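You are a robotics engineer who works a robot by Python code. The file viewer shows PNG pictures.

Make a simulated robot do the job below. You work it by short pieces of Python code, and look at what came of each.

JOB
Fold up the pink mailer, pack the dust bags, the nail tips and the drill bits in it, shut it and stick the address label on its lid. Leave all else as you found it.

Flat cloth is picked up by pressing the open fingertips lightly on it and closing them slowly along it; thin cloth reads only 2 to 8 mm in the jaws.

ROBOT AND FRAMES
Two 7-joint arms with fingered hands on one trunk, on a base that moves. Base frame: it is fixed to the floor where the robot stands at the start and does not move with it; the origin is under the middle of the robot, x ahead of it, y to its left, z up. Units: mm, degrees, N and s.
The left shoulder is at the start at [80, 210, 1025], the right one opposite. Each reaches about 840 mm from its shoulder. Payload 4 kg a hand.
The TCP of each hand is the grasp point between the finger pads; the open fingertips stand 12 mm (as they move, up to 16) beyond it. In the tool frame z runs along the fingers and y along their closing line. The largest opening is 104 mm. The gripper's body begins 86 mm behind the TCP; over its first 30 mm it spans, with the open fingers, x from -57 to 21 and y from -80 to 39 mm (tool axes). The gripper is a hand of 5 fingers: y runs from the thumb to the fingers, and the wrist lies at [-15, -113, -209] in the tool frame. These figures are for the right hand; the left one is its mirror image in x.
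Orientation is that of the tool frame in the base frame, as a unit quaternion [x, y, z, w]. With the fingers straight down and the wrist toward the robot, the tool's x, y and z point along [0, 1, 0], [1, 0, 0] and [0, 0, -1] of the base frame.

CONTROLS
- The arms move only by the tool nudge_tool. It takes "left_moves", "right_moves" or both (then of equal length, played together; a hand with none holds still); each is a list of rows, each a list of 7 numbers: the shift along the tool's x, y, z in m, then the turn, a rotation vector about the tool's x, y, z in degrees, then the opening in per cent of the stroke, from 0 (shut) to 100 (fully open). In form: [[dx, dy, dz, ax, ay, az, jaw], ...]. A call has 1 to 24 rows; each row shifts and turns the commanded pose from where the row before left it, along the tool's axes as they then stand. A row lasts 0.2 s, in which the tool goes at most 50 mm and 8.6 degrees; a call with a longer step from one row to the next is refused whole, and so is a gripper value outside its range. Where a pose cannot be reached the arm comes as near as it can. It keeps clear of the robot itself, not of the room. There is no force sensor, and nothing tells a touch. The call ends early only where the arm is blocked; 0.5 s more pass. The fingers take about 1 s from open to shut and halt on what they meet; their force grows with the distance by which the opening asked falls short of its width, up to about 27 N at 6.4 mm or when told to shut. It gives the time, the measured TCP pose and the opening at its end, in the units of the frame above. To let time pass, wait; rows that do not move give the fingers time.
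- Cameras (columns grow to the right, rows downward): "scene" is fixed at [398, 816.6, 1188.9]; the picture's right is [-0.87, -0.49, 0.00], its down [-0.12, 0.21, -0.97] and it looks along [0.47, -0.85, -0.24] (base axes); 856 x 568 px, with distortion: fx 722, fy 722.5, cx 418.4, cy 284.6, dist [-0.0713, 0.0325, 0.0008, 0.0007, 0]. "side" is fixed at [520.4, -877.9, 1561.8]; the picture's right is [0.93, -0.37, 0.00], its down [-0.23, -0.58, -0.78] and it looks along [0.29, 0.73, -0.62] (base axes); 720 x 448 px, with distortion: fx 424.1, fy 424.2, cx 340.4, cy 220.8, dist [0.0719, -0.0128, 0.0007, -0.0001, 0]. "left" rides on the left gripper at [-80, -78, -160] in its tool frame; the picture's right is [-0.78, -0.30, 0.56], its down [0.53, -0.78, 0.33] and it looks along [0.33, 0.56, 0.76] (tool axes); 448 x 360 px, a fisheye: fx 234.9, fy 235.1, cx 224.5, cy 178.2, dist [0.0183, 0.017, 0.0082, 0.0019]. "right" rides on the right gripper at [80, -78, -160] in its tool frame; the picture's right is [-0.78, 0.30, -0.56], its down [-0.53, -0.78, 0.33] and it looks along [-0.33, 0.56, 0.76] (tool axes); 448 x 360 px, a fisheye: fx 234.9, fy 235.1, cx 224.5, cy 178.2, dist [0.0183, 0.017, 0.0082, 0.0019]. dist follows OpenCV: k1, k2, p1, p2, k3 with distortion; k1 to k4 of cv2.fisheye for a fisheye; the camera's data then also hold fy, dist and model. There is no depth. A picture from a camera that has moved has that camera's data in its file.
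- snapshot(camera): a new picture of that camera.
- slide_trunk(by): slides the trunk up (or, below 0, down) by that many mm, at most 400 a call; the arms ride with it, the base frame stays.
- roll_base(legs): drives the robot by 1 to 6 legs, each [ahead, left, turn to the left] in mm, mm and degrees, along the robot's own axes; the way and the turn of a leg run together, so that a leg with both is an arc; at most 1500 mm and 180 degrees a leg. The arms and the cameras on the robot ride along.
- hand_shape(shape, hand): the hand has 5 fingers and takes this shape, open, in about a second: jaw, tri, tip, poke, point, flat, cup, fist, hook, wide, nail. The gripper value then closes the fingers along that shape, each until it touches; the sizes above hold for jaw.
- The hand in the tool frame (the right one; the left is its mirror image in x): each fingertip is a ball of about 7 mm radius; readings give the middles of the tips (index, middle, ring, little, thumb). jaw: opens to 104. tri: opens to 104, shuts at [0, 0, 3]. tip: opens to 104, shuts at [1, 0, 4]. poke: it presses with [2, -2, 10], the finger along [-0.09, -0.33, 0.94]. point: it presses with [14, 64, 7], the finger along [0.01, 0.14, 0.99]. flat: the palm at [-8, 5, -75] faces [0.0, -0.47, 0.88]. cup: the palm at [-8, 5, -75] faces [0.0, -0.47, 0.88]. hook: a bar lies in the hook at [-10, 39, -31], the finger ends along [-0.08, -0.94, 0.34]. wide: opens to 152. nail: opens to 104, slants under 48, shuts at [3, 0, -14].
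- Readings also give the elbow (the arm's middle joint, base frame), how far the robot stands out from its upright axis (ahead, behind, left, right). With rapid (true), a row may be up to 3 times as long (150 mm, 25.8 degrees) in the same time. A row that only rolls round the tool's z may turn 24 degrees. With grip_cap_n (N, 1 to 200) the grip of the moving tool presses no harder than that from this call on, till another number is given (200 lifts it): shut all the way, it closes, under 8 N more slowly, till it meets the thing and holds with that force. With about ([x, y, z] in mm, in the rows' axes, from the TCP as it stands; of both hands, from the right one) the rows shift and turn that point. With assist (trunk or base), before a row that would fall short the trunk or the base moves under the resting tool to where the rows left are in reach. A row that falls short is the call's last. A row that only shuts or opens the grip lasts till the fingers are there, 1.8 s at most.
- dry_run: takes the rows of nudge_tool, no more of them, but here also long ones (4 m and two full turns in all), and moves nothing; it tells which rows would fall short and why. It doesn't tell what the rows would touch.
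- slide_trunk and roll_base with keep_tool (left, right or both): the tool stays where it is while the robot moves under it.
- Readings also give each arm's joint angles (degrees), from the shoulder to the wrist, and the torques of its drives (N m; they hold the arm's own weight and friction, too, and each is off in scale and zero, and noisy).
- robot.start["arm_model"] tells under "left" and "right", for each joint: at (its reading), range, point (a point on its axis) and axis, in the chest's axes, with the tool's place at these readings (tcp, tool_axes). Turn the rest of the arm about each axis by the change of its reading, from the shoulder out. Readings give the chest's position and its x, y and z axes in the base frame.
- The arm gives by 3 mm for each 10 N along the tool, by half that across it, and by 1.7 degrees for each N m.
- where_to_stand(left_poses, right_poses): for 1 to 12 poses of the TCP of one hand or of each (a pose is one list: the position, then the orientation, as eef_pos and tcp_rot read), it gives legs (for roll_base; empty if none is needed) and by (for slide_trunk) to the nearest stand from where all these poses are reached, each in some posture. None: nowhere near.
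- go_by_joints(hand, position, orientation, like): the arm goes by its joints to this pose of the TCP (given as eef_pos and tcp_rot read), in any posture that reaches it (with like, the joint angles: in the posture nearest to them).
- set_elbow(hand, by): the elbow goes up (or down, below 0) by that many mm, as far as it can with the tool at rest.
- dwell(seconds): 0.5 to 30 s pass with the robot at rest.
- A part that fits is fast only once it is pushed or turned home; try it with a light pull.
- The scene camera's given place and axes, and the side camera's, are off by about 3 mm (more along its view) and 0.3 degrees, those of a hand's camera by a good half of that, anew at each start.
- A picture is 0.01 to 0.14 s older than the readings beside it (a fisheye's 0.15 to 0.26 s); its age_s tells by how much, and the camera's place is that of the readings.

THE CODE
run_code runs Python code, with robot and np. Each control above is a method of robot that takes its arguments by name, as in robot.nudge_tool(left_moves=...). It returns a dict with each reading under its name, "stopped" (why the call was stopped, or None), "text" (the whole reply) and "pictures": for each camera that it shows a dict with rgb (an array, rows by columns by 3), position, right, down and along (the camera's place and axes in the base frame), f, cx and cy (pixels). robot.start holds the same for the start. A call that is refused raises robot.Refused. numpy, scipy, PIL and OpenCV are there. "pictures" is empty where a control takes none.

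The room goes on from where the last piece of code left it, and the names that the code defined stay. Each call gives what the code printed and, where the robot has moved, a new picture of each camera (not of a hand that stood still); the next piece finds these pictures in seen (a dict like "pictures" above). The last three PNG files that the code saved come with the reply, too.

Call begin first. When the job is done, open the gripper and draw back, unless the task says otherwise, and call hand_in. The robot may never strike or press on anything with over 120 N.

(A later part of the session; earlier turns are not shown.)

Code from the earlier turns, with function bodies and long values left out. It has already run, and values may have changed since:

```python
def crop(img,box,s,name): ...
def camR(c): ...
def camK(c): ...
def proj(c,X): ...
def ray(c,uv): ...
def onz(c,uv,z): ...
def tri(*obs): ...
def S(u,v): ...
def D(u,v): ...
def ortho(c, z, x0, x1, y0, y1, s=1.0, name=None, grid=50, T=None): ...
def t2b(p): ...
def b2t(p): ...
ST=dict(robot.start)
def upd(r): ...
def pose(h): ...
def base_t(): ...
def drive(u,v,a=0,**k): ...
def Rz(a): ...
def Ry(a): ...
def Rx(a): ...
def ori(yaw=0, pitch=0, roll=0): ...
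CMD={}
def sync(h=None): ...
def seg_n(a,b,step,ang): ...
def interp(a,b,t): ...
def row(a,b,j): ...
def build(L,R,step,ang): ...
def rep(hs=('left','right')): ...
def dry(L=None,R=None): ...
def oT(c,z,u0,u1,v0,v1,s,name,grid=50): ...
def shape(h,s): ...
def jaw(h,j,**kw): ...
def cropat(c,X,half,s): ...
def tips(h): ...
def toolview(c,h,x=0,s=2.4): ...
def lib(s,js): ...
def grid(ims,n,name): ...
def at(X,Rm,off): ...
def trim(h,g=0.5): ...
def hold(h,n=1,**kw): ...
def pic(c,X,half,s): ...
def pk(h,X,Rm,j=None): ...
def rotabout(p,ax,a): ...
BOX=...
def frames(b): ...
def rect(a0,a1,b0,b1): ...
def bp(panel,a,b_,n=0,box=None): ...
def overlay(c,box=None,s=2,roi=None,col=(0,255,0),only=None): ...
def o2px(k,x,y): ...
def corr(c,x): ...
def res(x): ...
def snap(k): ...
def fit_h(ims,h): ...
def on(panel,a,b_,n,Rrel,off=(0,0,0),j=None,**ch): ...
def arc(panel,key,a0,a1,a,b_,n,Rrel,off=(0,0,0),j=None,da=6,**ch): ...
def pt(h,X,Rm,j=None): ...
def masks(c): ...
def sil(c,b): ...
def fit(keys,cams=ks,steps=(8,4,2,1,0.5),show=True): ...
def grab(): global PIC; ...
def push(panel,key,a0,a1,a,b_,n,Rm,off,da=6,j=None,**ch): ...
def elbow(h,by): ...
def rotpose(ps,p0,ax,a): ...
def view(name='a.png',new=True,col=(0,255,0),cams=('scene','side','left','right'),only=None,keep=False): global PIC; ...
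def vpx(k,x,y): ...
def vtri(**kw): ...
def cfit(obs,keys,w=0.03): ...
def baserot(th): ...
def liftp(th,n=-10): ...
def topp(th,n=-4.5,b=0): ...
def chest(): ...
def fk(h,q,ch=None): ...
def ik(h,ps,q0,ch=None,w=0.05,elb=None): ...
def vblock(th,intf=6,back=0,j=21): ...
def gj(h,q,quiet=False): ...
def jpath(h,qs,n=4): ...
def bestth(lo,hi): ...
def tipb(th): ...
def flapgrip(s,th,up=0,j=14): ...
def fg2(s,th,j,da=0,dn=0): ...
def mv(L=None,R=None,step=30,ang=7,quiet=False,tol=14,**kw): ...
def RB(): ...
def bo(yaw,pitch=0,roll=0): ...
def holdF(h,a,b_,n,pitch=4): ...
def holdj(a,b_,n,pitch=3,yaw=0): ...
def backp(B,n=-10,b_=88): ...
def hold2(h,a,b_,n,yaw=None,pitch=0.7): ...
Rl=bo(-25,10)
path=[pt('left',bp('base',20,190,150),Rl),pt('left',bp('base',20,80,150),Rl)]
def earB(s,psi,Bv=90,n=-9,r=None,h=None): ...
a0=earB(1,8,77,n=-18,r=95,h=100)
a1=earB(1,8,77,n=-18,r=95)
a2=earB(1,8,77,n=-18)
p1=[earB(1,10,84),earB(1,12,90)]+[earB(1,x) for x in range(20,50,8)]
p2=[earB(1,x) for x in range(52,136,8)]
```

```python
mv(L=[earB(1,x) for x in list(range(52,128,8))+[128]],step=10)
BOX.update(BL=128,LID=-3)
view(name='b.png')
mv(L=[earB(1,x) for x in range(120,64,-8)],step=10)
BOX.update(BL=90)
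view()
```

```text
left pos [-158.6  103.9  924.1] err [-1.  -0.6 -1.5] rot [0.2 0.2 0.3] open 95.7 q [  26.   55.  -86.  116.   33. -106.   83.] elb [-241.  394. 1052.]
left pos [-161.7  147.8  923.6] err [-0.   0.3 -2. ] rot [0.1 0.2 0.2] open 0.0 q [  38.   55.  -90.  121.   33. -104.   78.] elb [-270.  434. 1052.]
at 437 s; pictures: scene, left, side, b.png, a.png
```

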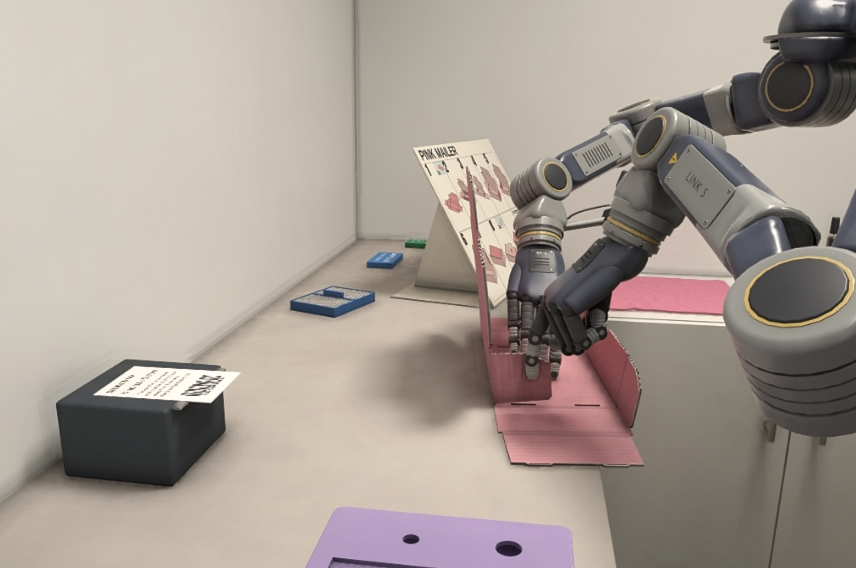

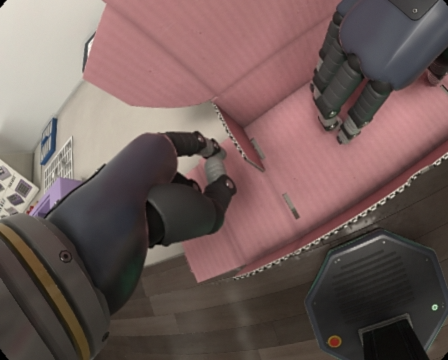

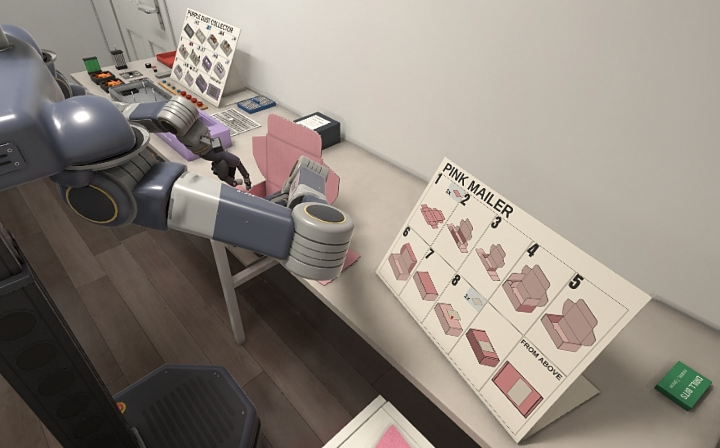

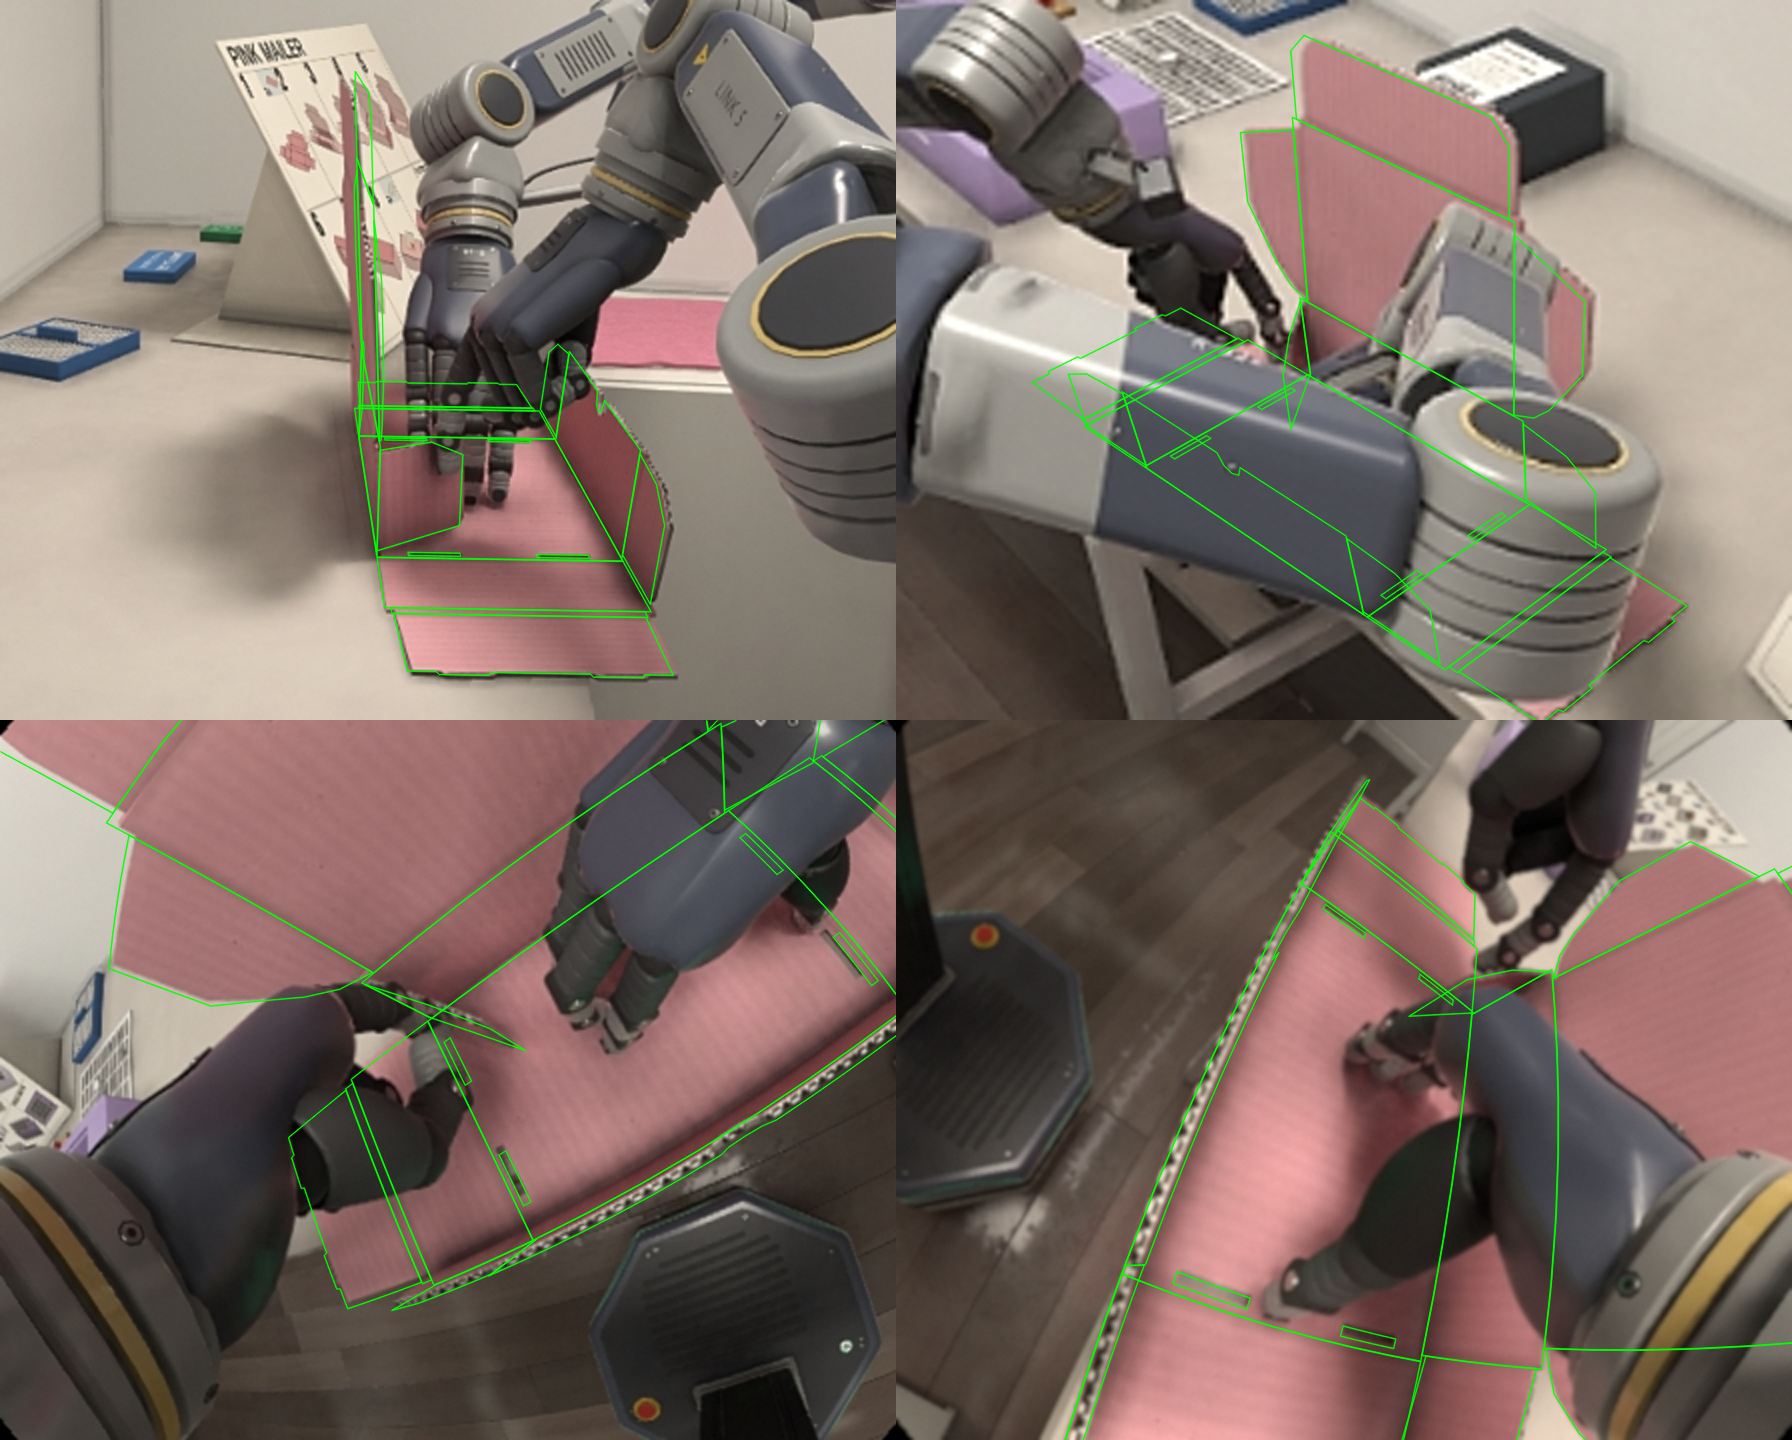

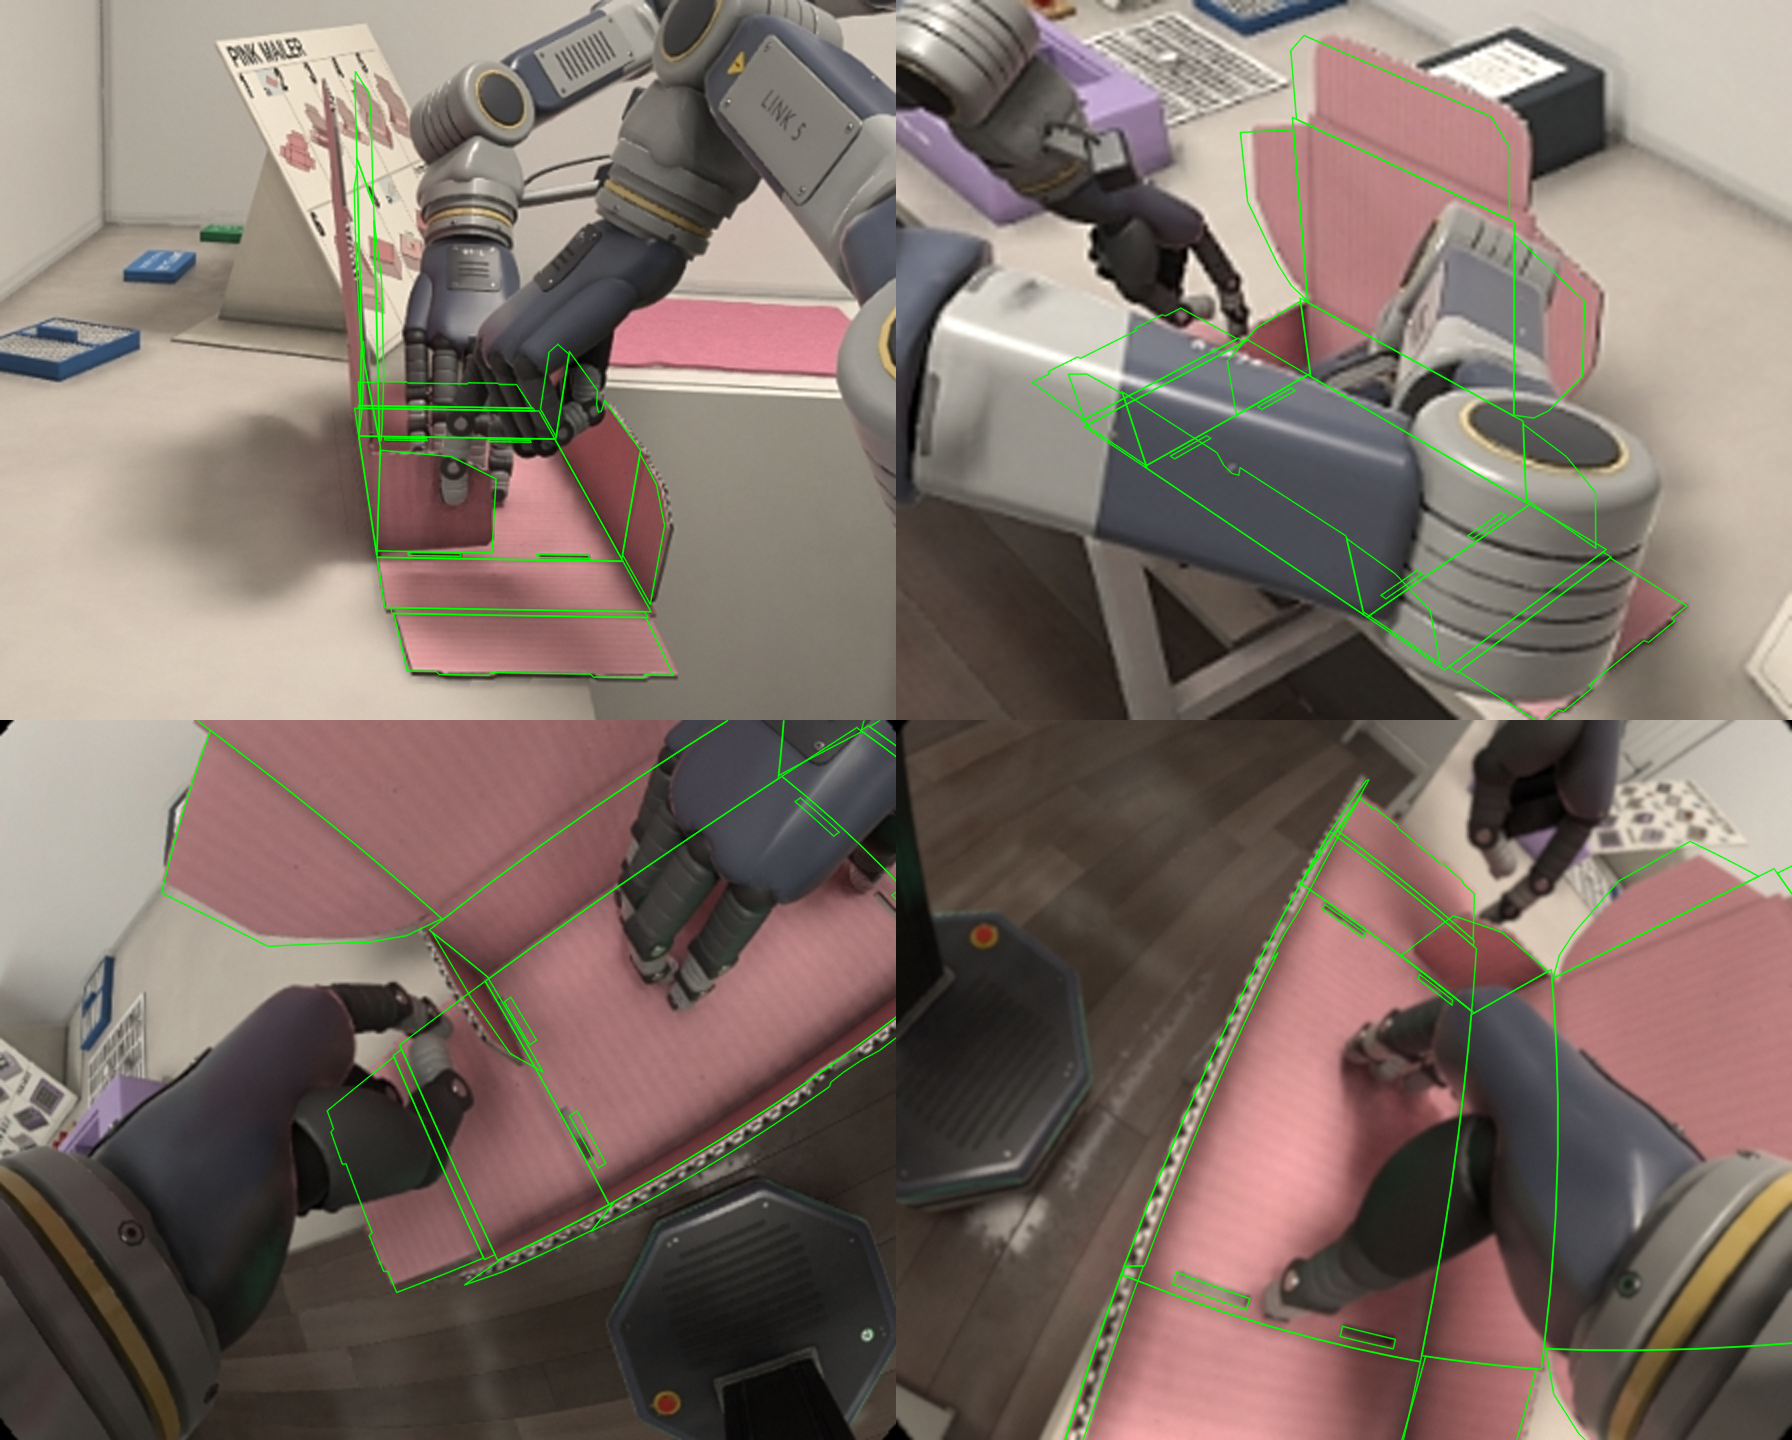

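```python
BOX.update(B=85,LID=-2,BL=89)
def earF(s,psi,Fv=89,n=-9,r=None,h=None):
    nm='FL' if s>0 else 'FR'; hd='left' if s>0 else 'right'
    t=np.clip((psi-25)/45,0,1)
    r=48-3*t if r is None else r; h=38+10*t if h is None else h
    return pt(hd,bp(nm,-70.3-h,s*(106+r),n,dict(BOX,F=Fv,**{nm:psi})),bo(-s*40*np.clip(psi/100,0,1),-12+8*(1-t)))
p,Rm=CMD['left']
ap=[(p+[0,5,65],Rm,None),earF(1,0,85,n=-24,h=115),earF(1,0,85,n=-22)]
pf=[earF(1,x) for x in list(range(0,128,8))+[128]]
dry(L=ap+pf)
```

```text
left hand would fall short: row 2, 3 (row 2: the arm would meet the robot's body; short by 32.0 mm and 2.0 degrees; another posture of the arm reaches the last pose; with assist the robot looks for a place from which the rows are in reach)
left fingertips at the last pose, as now bent (base frame): [[608.0, 47.0, 913.0], [559.0, 83.0, 983.0], [561.0, 98.0, 989.0], [566.0, 109.0, 993.0], [583.0, 48.0, 946.0]]
at 437 s; pictures: scene, side
```

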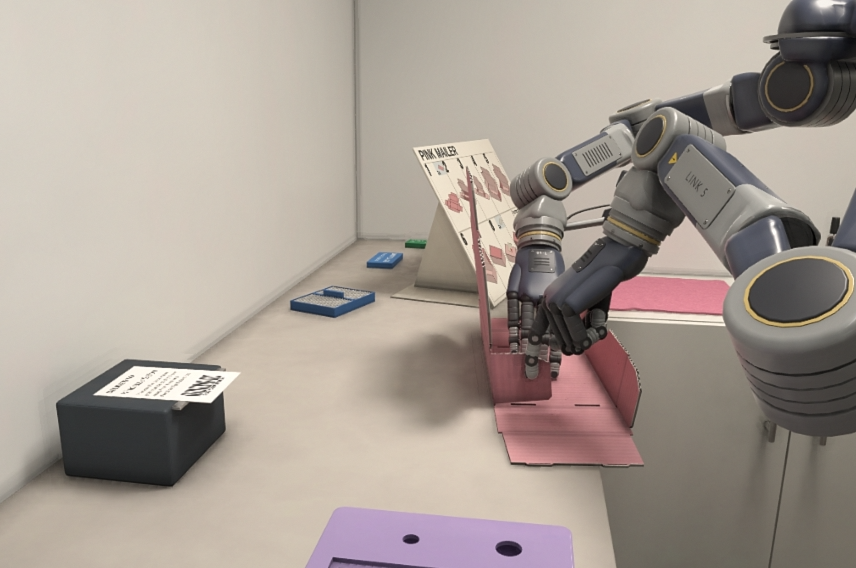

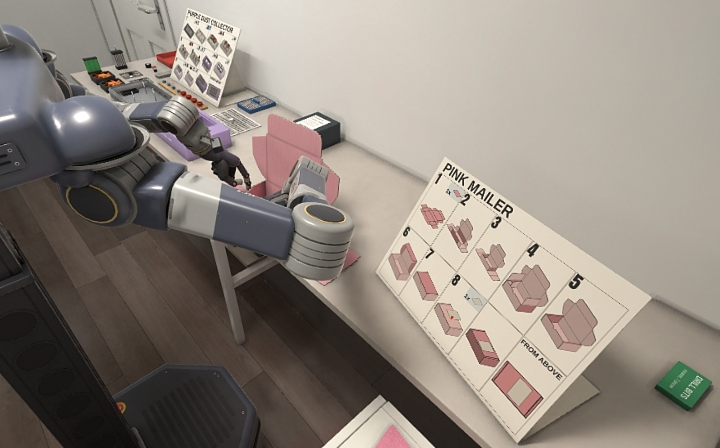

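```python
def earF(s,psi,Fv=89,n=-9,r=None,h=None):
    nm='FL' if s>0 else 'FR'; hd='left' if s>0 else 'right'
    t=np.clip((psi-25)/45,0,1)
    r=52-7*t if r is None else r; h=38+10*t if h is None else h
    return pt(hd,bp(nm,-70.3-h,s*(106+r),n,dict(BOX,F=Fv,**{nm:psi})),bo(-s*55,-10))
ap=[(p+[0,5,65],Rm,None),earF(1,0,85,n=-24,h=115),earF(1,0,85,n=-22)]
pf=[earF(1,x) for x in list(range(0,128,8))+[128]]
r=dry(L=ap+pf)
if 'every row' in r['text']:
    mv(L=ap,step=25)
    view()
```

```text
every row is in reach
left fingertips at the last pose, as now bent (base frame): [[607.0, 46.0, 913.0], [568.0, 95.0, 981.0], [573.0, 109.0, 987.0], [580.0, 119.0, 991.0], [583.0, 55.0, 945.0]]
left pos [-260.3  209.5  911.5] err [-1.1 -0.9  0.1] rot [0.  0.1 0.2] open 0.0 q [  76.   76. -118.  138.   50.  -57.   23.] elb [-400.  558. 1166.]
at 442 s; pictures: scene, left, side, a.png
```

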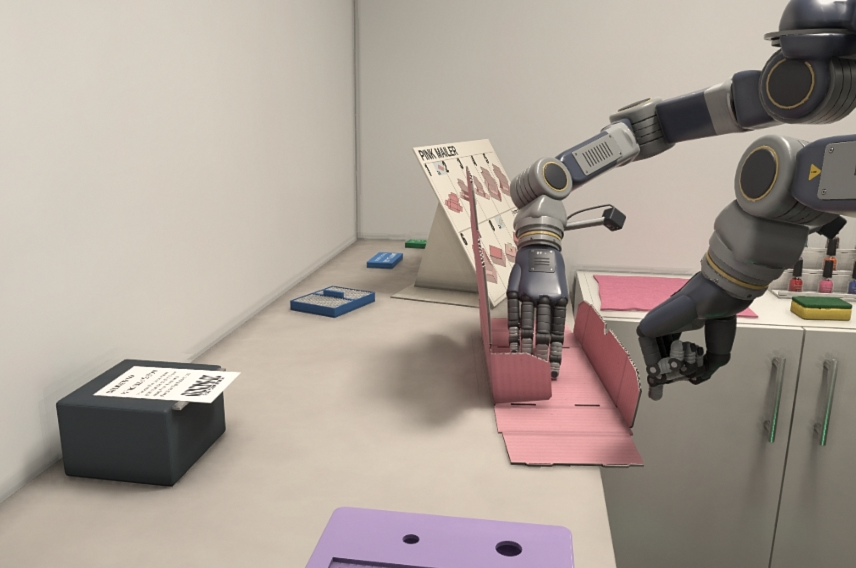

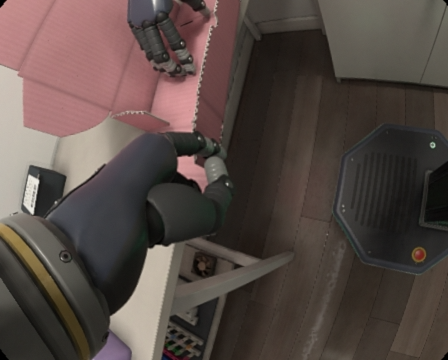

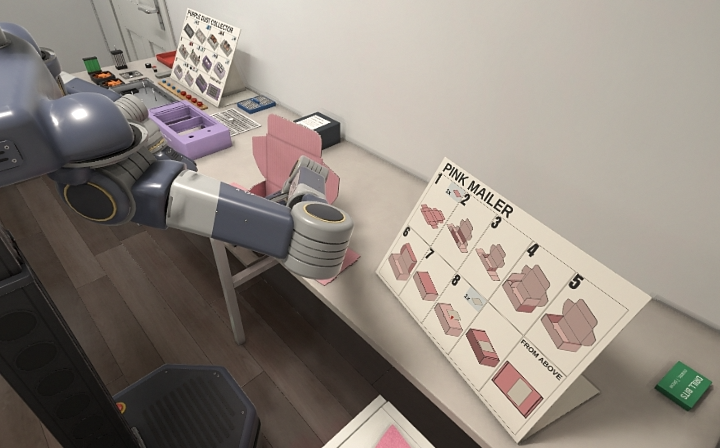

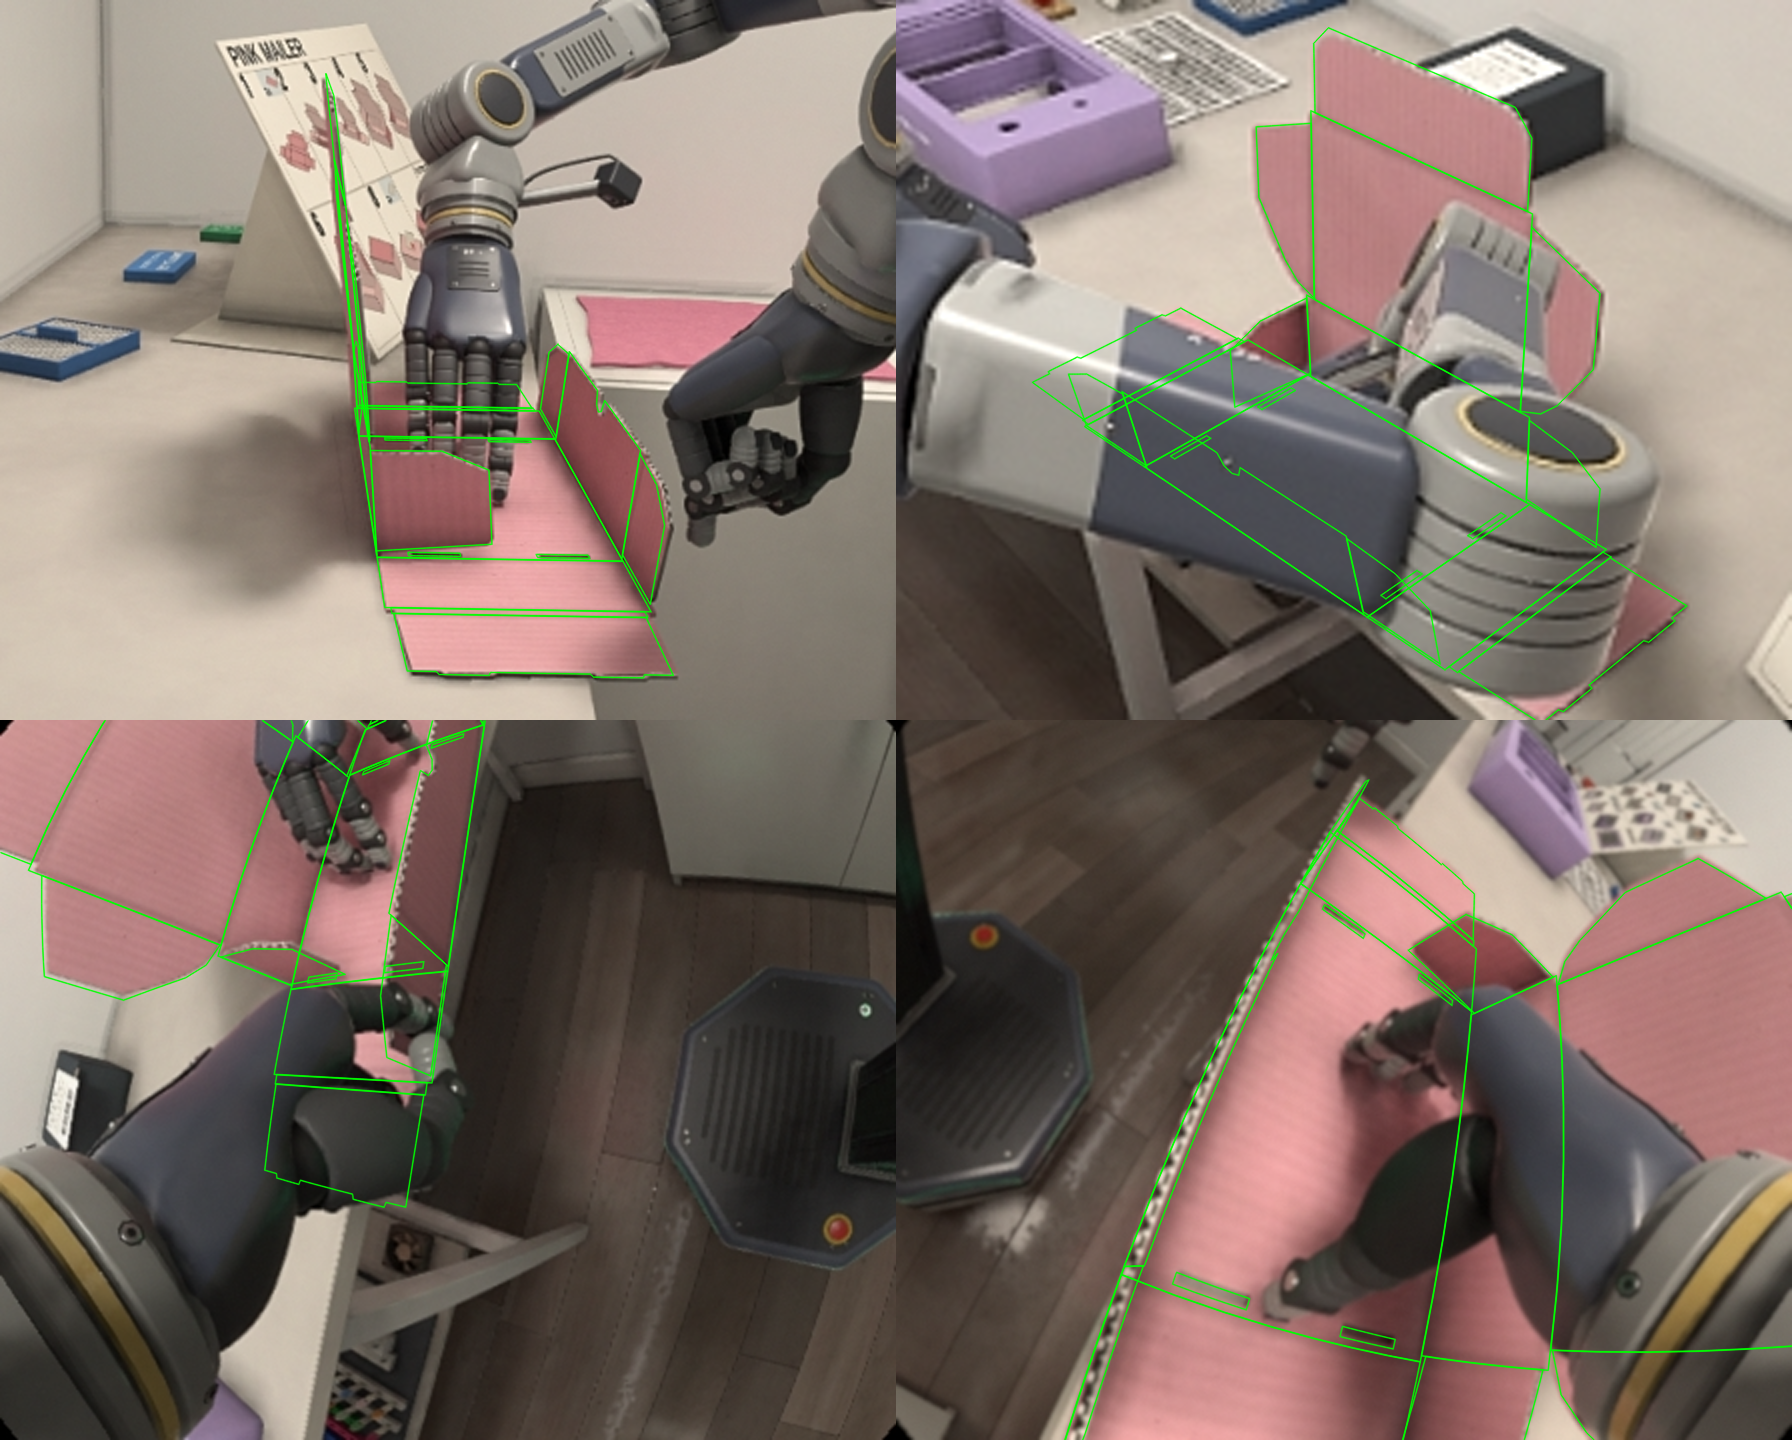

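```python
mv(L=pf,step=10)
BOX.update(FL=128,F=89)
view(name='b.png')
mv(L=[earF(1,x) for x in range(120,64,-8)],step=10)
p,Rm=CMD['left']; mv(L=[(p+[0,30,10],Rm,None),(p+[0,60,70],Rm,None)])
BOX.update(FL=90)
view()
```

```text
left pos [-186.2  144.2  924.1] err [-0.3 -1.7 -0.1] rot [0.  0.  0.3] open 0.0 q [  50.   76. -103.  124.   58.  -64.   31.] elb [-278.  506. 1153.]
left pos [-191.1  188.7  925. ] err [0.8 0.1 0.9] rot [0.  0.1 0.2] open 96.0 q [  62.   79. -105.  127.   62.  -60.   22.] elb [-330.  539. 1169.]
left pos [-191.3  247.7  994. ] err [ 0.6 -0.8 -0.1] rot [0.  0.  0.3] open 96.0 q [ 75.  90. -92. 128.  87. -62.   5.] elb [-396.  566. 1227.]
at 449 s; pictures: scene, left, side, b.png, a.png
```

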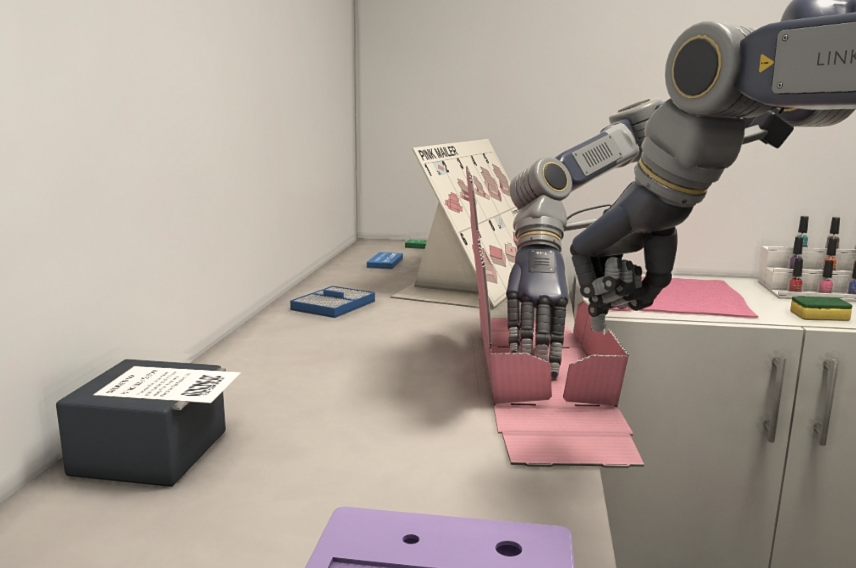

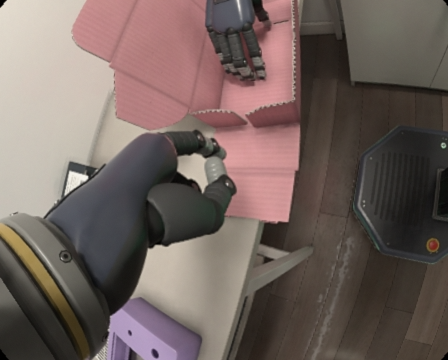

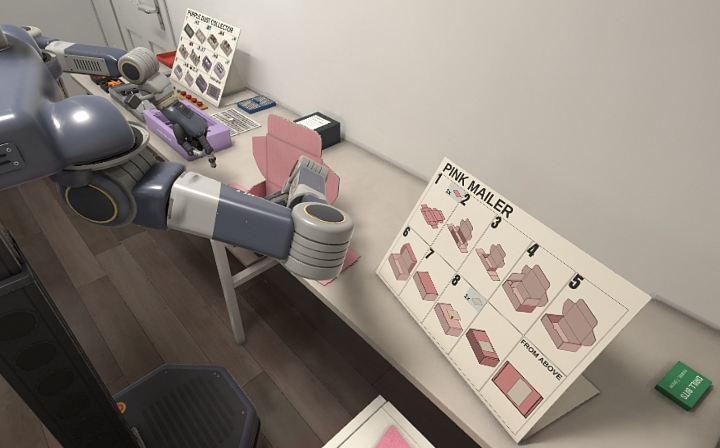

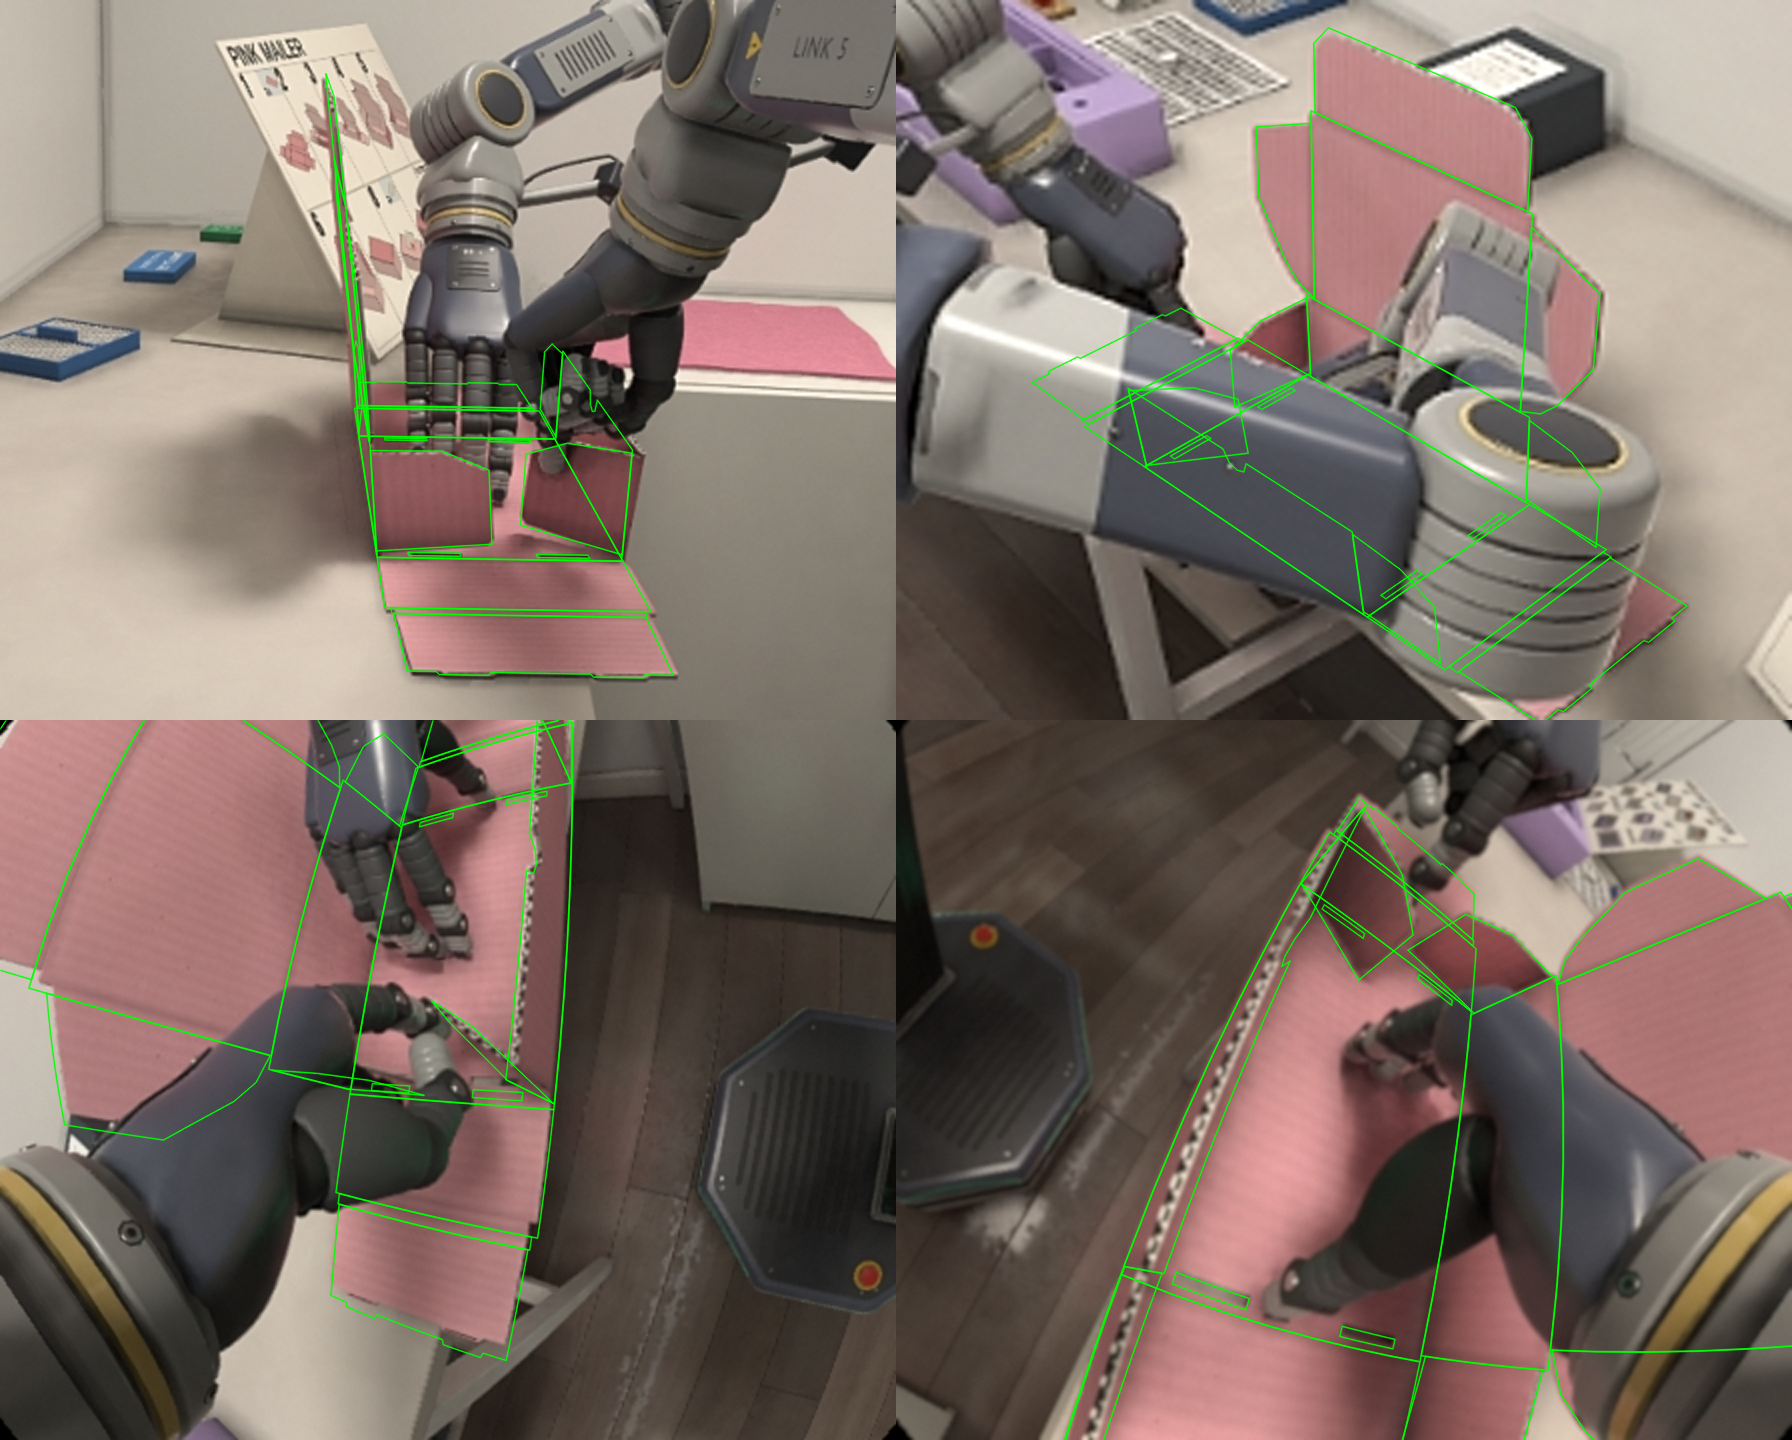

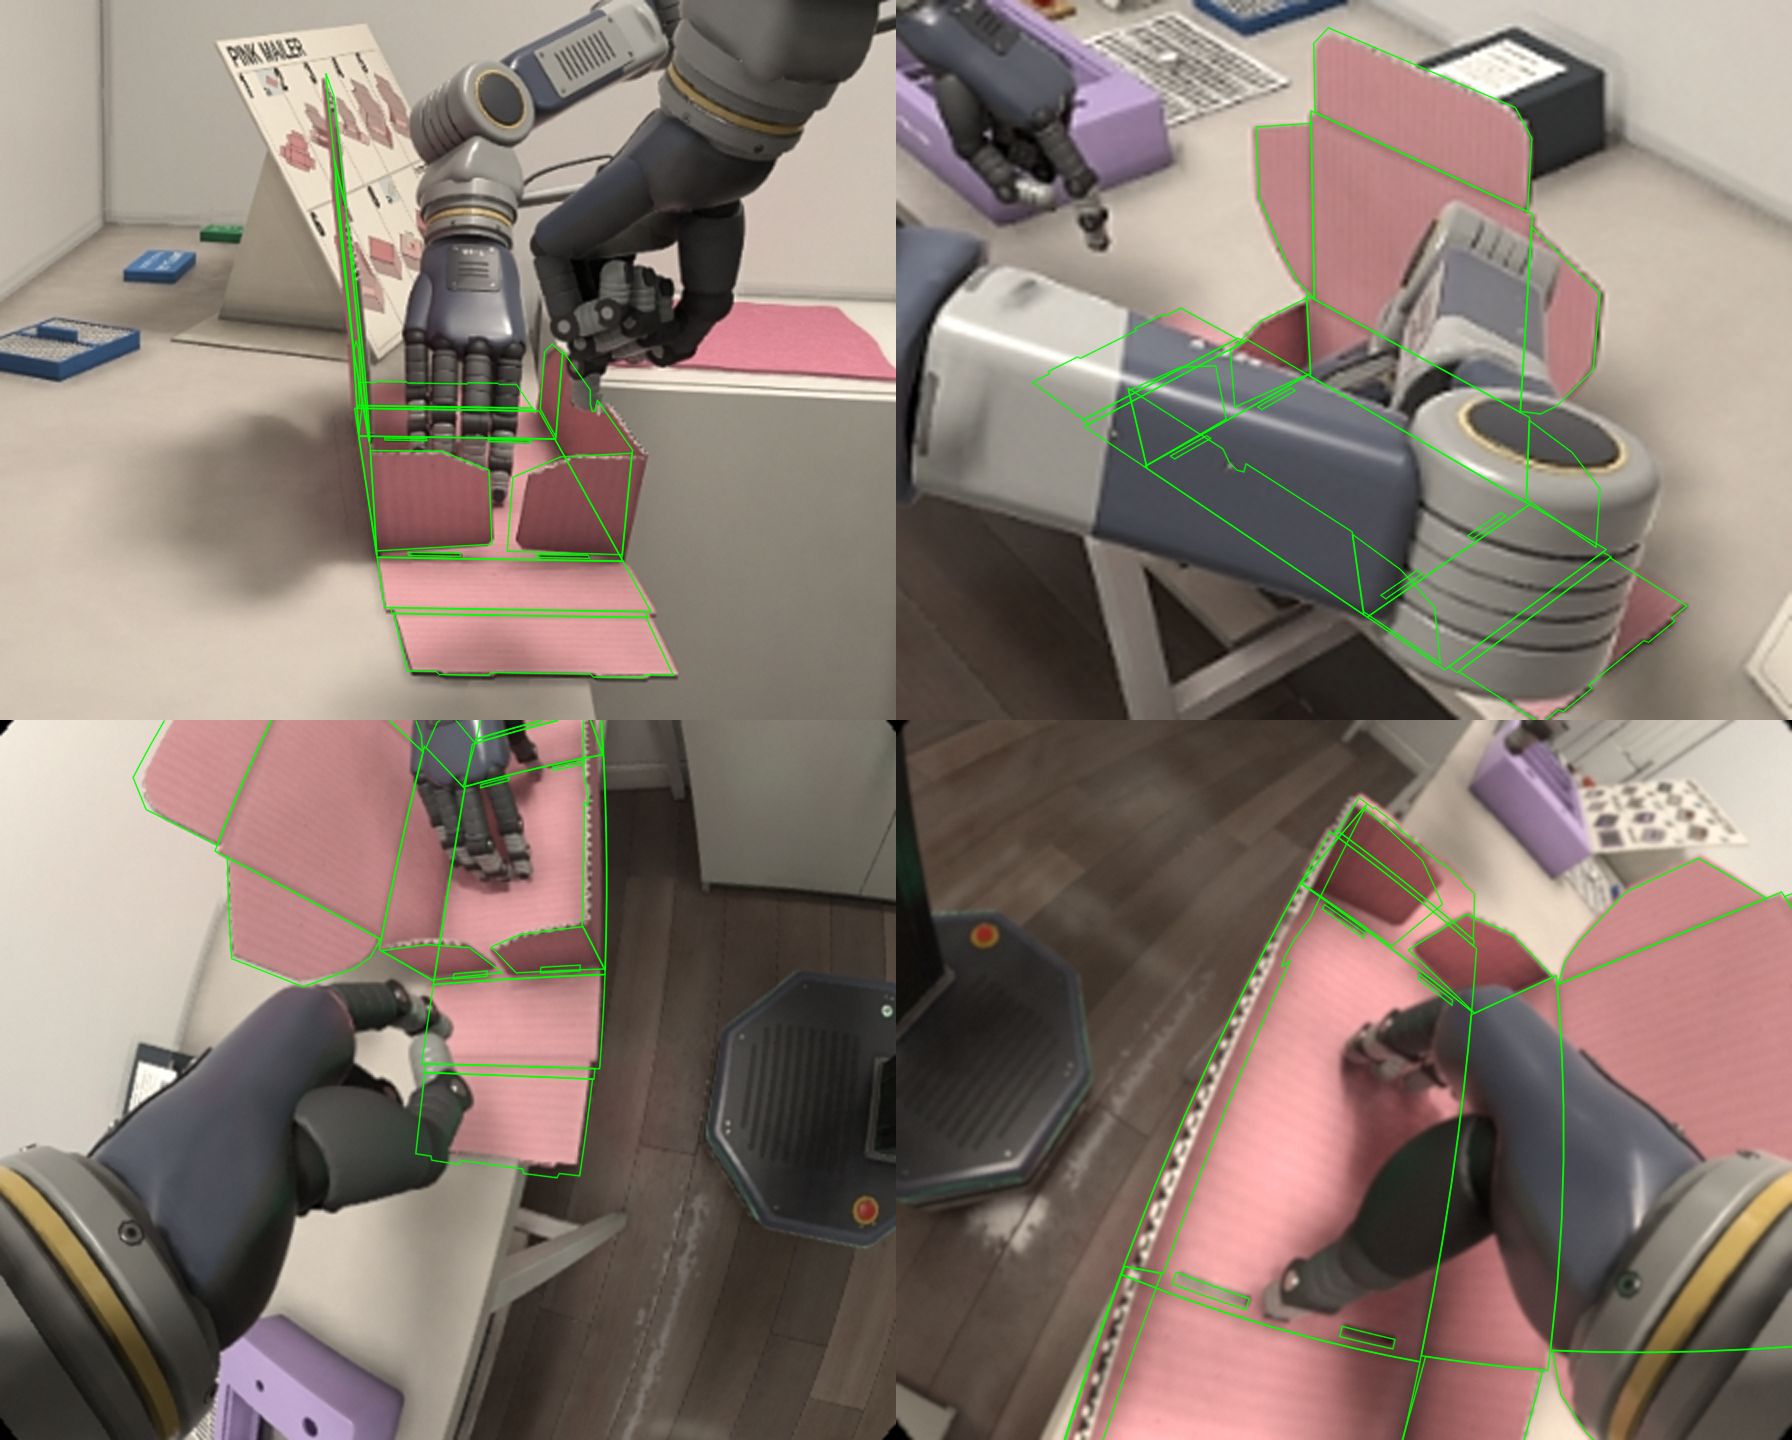

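```python
BOX.update(F=83,FL=86)
mv(R=[hold2('right',-12,-36,20,pitch=0)],step=10)
mv(R=[hold2('right',-15,-40,115,pitch=0),hold2('right',-40,-170,125,yaw=60,pitch=0)],step=25)
shape('right','point'); shape('left','jaw')
pl=[hold2('left',-15,110,125),hold2('left',-12,24,115),hold2('left',-12,24,22,pitch=0)]
r=dry(L=pl)
if 'every row' in r['text']:
    mv(L=pl,step=25); sync('left')
    print(tips('left'))
    view()
```

```text
right pos [-121.8  -27.4  889. ] err [ 1.3 -0.6  2.3] rot [-0.6 -0.2 -0.1] open 98.3 q [  48.   78. -106.   97.  104.  -50.  -53.] elb [-271. -384. 1166.]
right pos [-136.3 -163.3  992.2] err [-0.9 -0.2  0.5] rot [-0.1 -0.2 -0.2] open 98.3 q [ 78.  90. -95. 110. 112. -56. -43.] elb [-411. -445. 1230.]
right point 0.1 [[14.4, 66.4, -2.7], [-10.0, -8.1, -55.5], [-25.2, -9.5, -59.6], [-36.7, -10.3, -61.7], [18.9, 33.1, -27.5]]
left jaw 94.2 [[-5.5, 57.8, 2.8], [11.3, 51.0, 5.7], [26.3, 51.2, 1.8], [43.7, 46.7, -14.1], [-1.0, -55.9, 3.1]]
every row is in reach
left fingertips at the last pose, as now bent (base frame): [[677.0, -52.0, 885.0], [689.0, -39.0, 883.0], [702.0, -29.0, 886.0], [715.0, -19.0, 903.0], [622.0, 49.0, 886.0]]
left pos [-128.5   33.2  887.4] err [ 1.5  0.3 -1.3] rot [0.1 0.2 0.2] open 96.2 q [  31.   72. -102.   99.   76.  -45.  -10.] elb [-217.  435. 1133.]
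[[-122.2  -26.1  884.2]
 [-104.7  -22.2  883.5]
 [ -88.8  -19.7  886.4]
 [ -74.2  -13.4  906. ]
 [-140.5   90.5  886.1]]
at 460 s; pictures: scene, right, left, side, a.png
```

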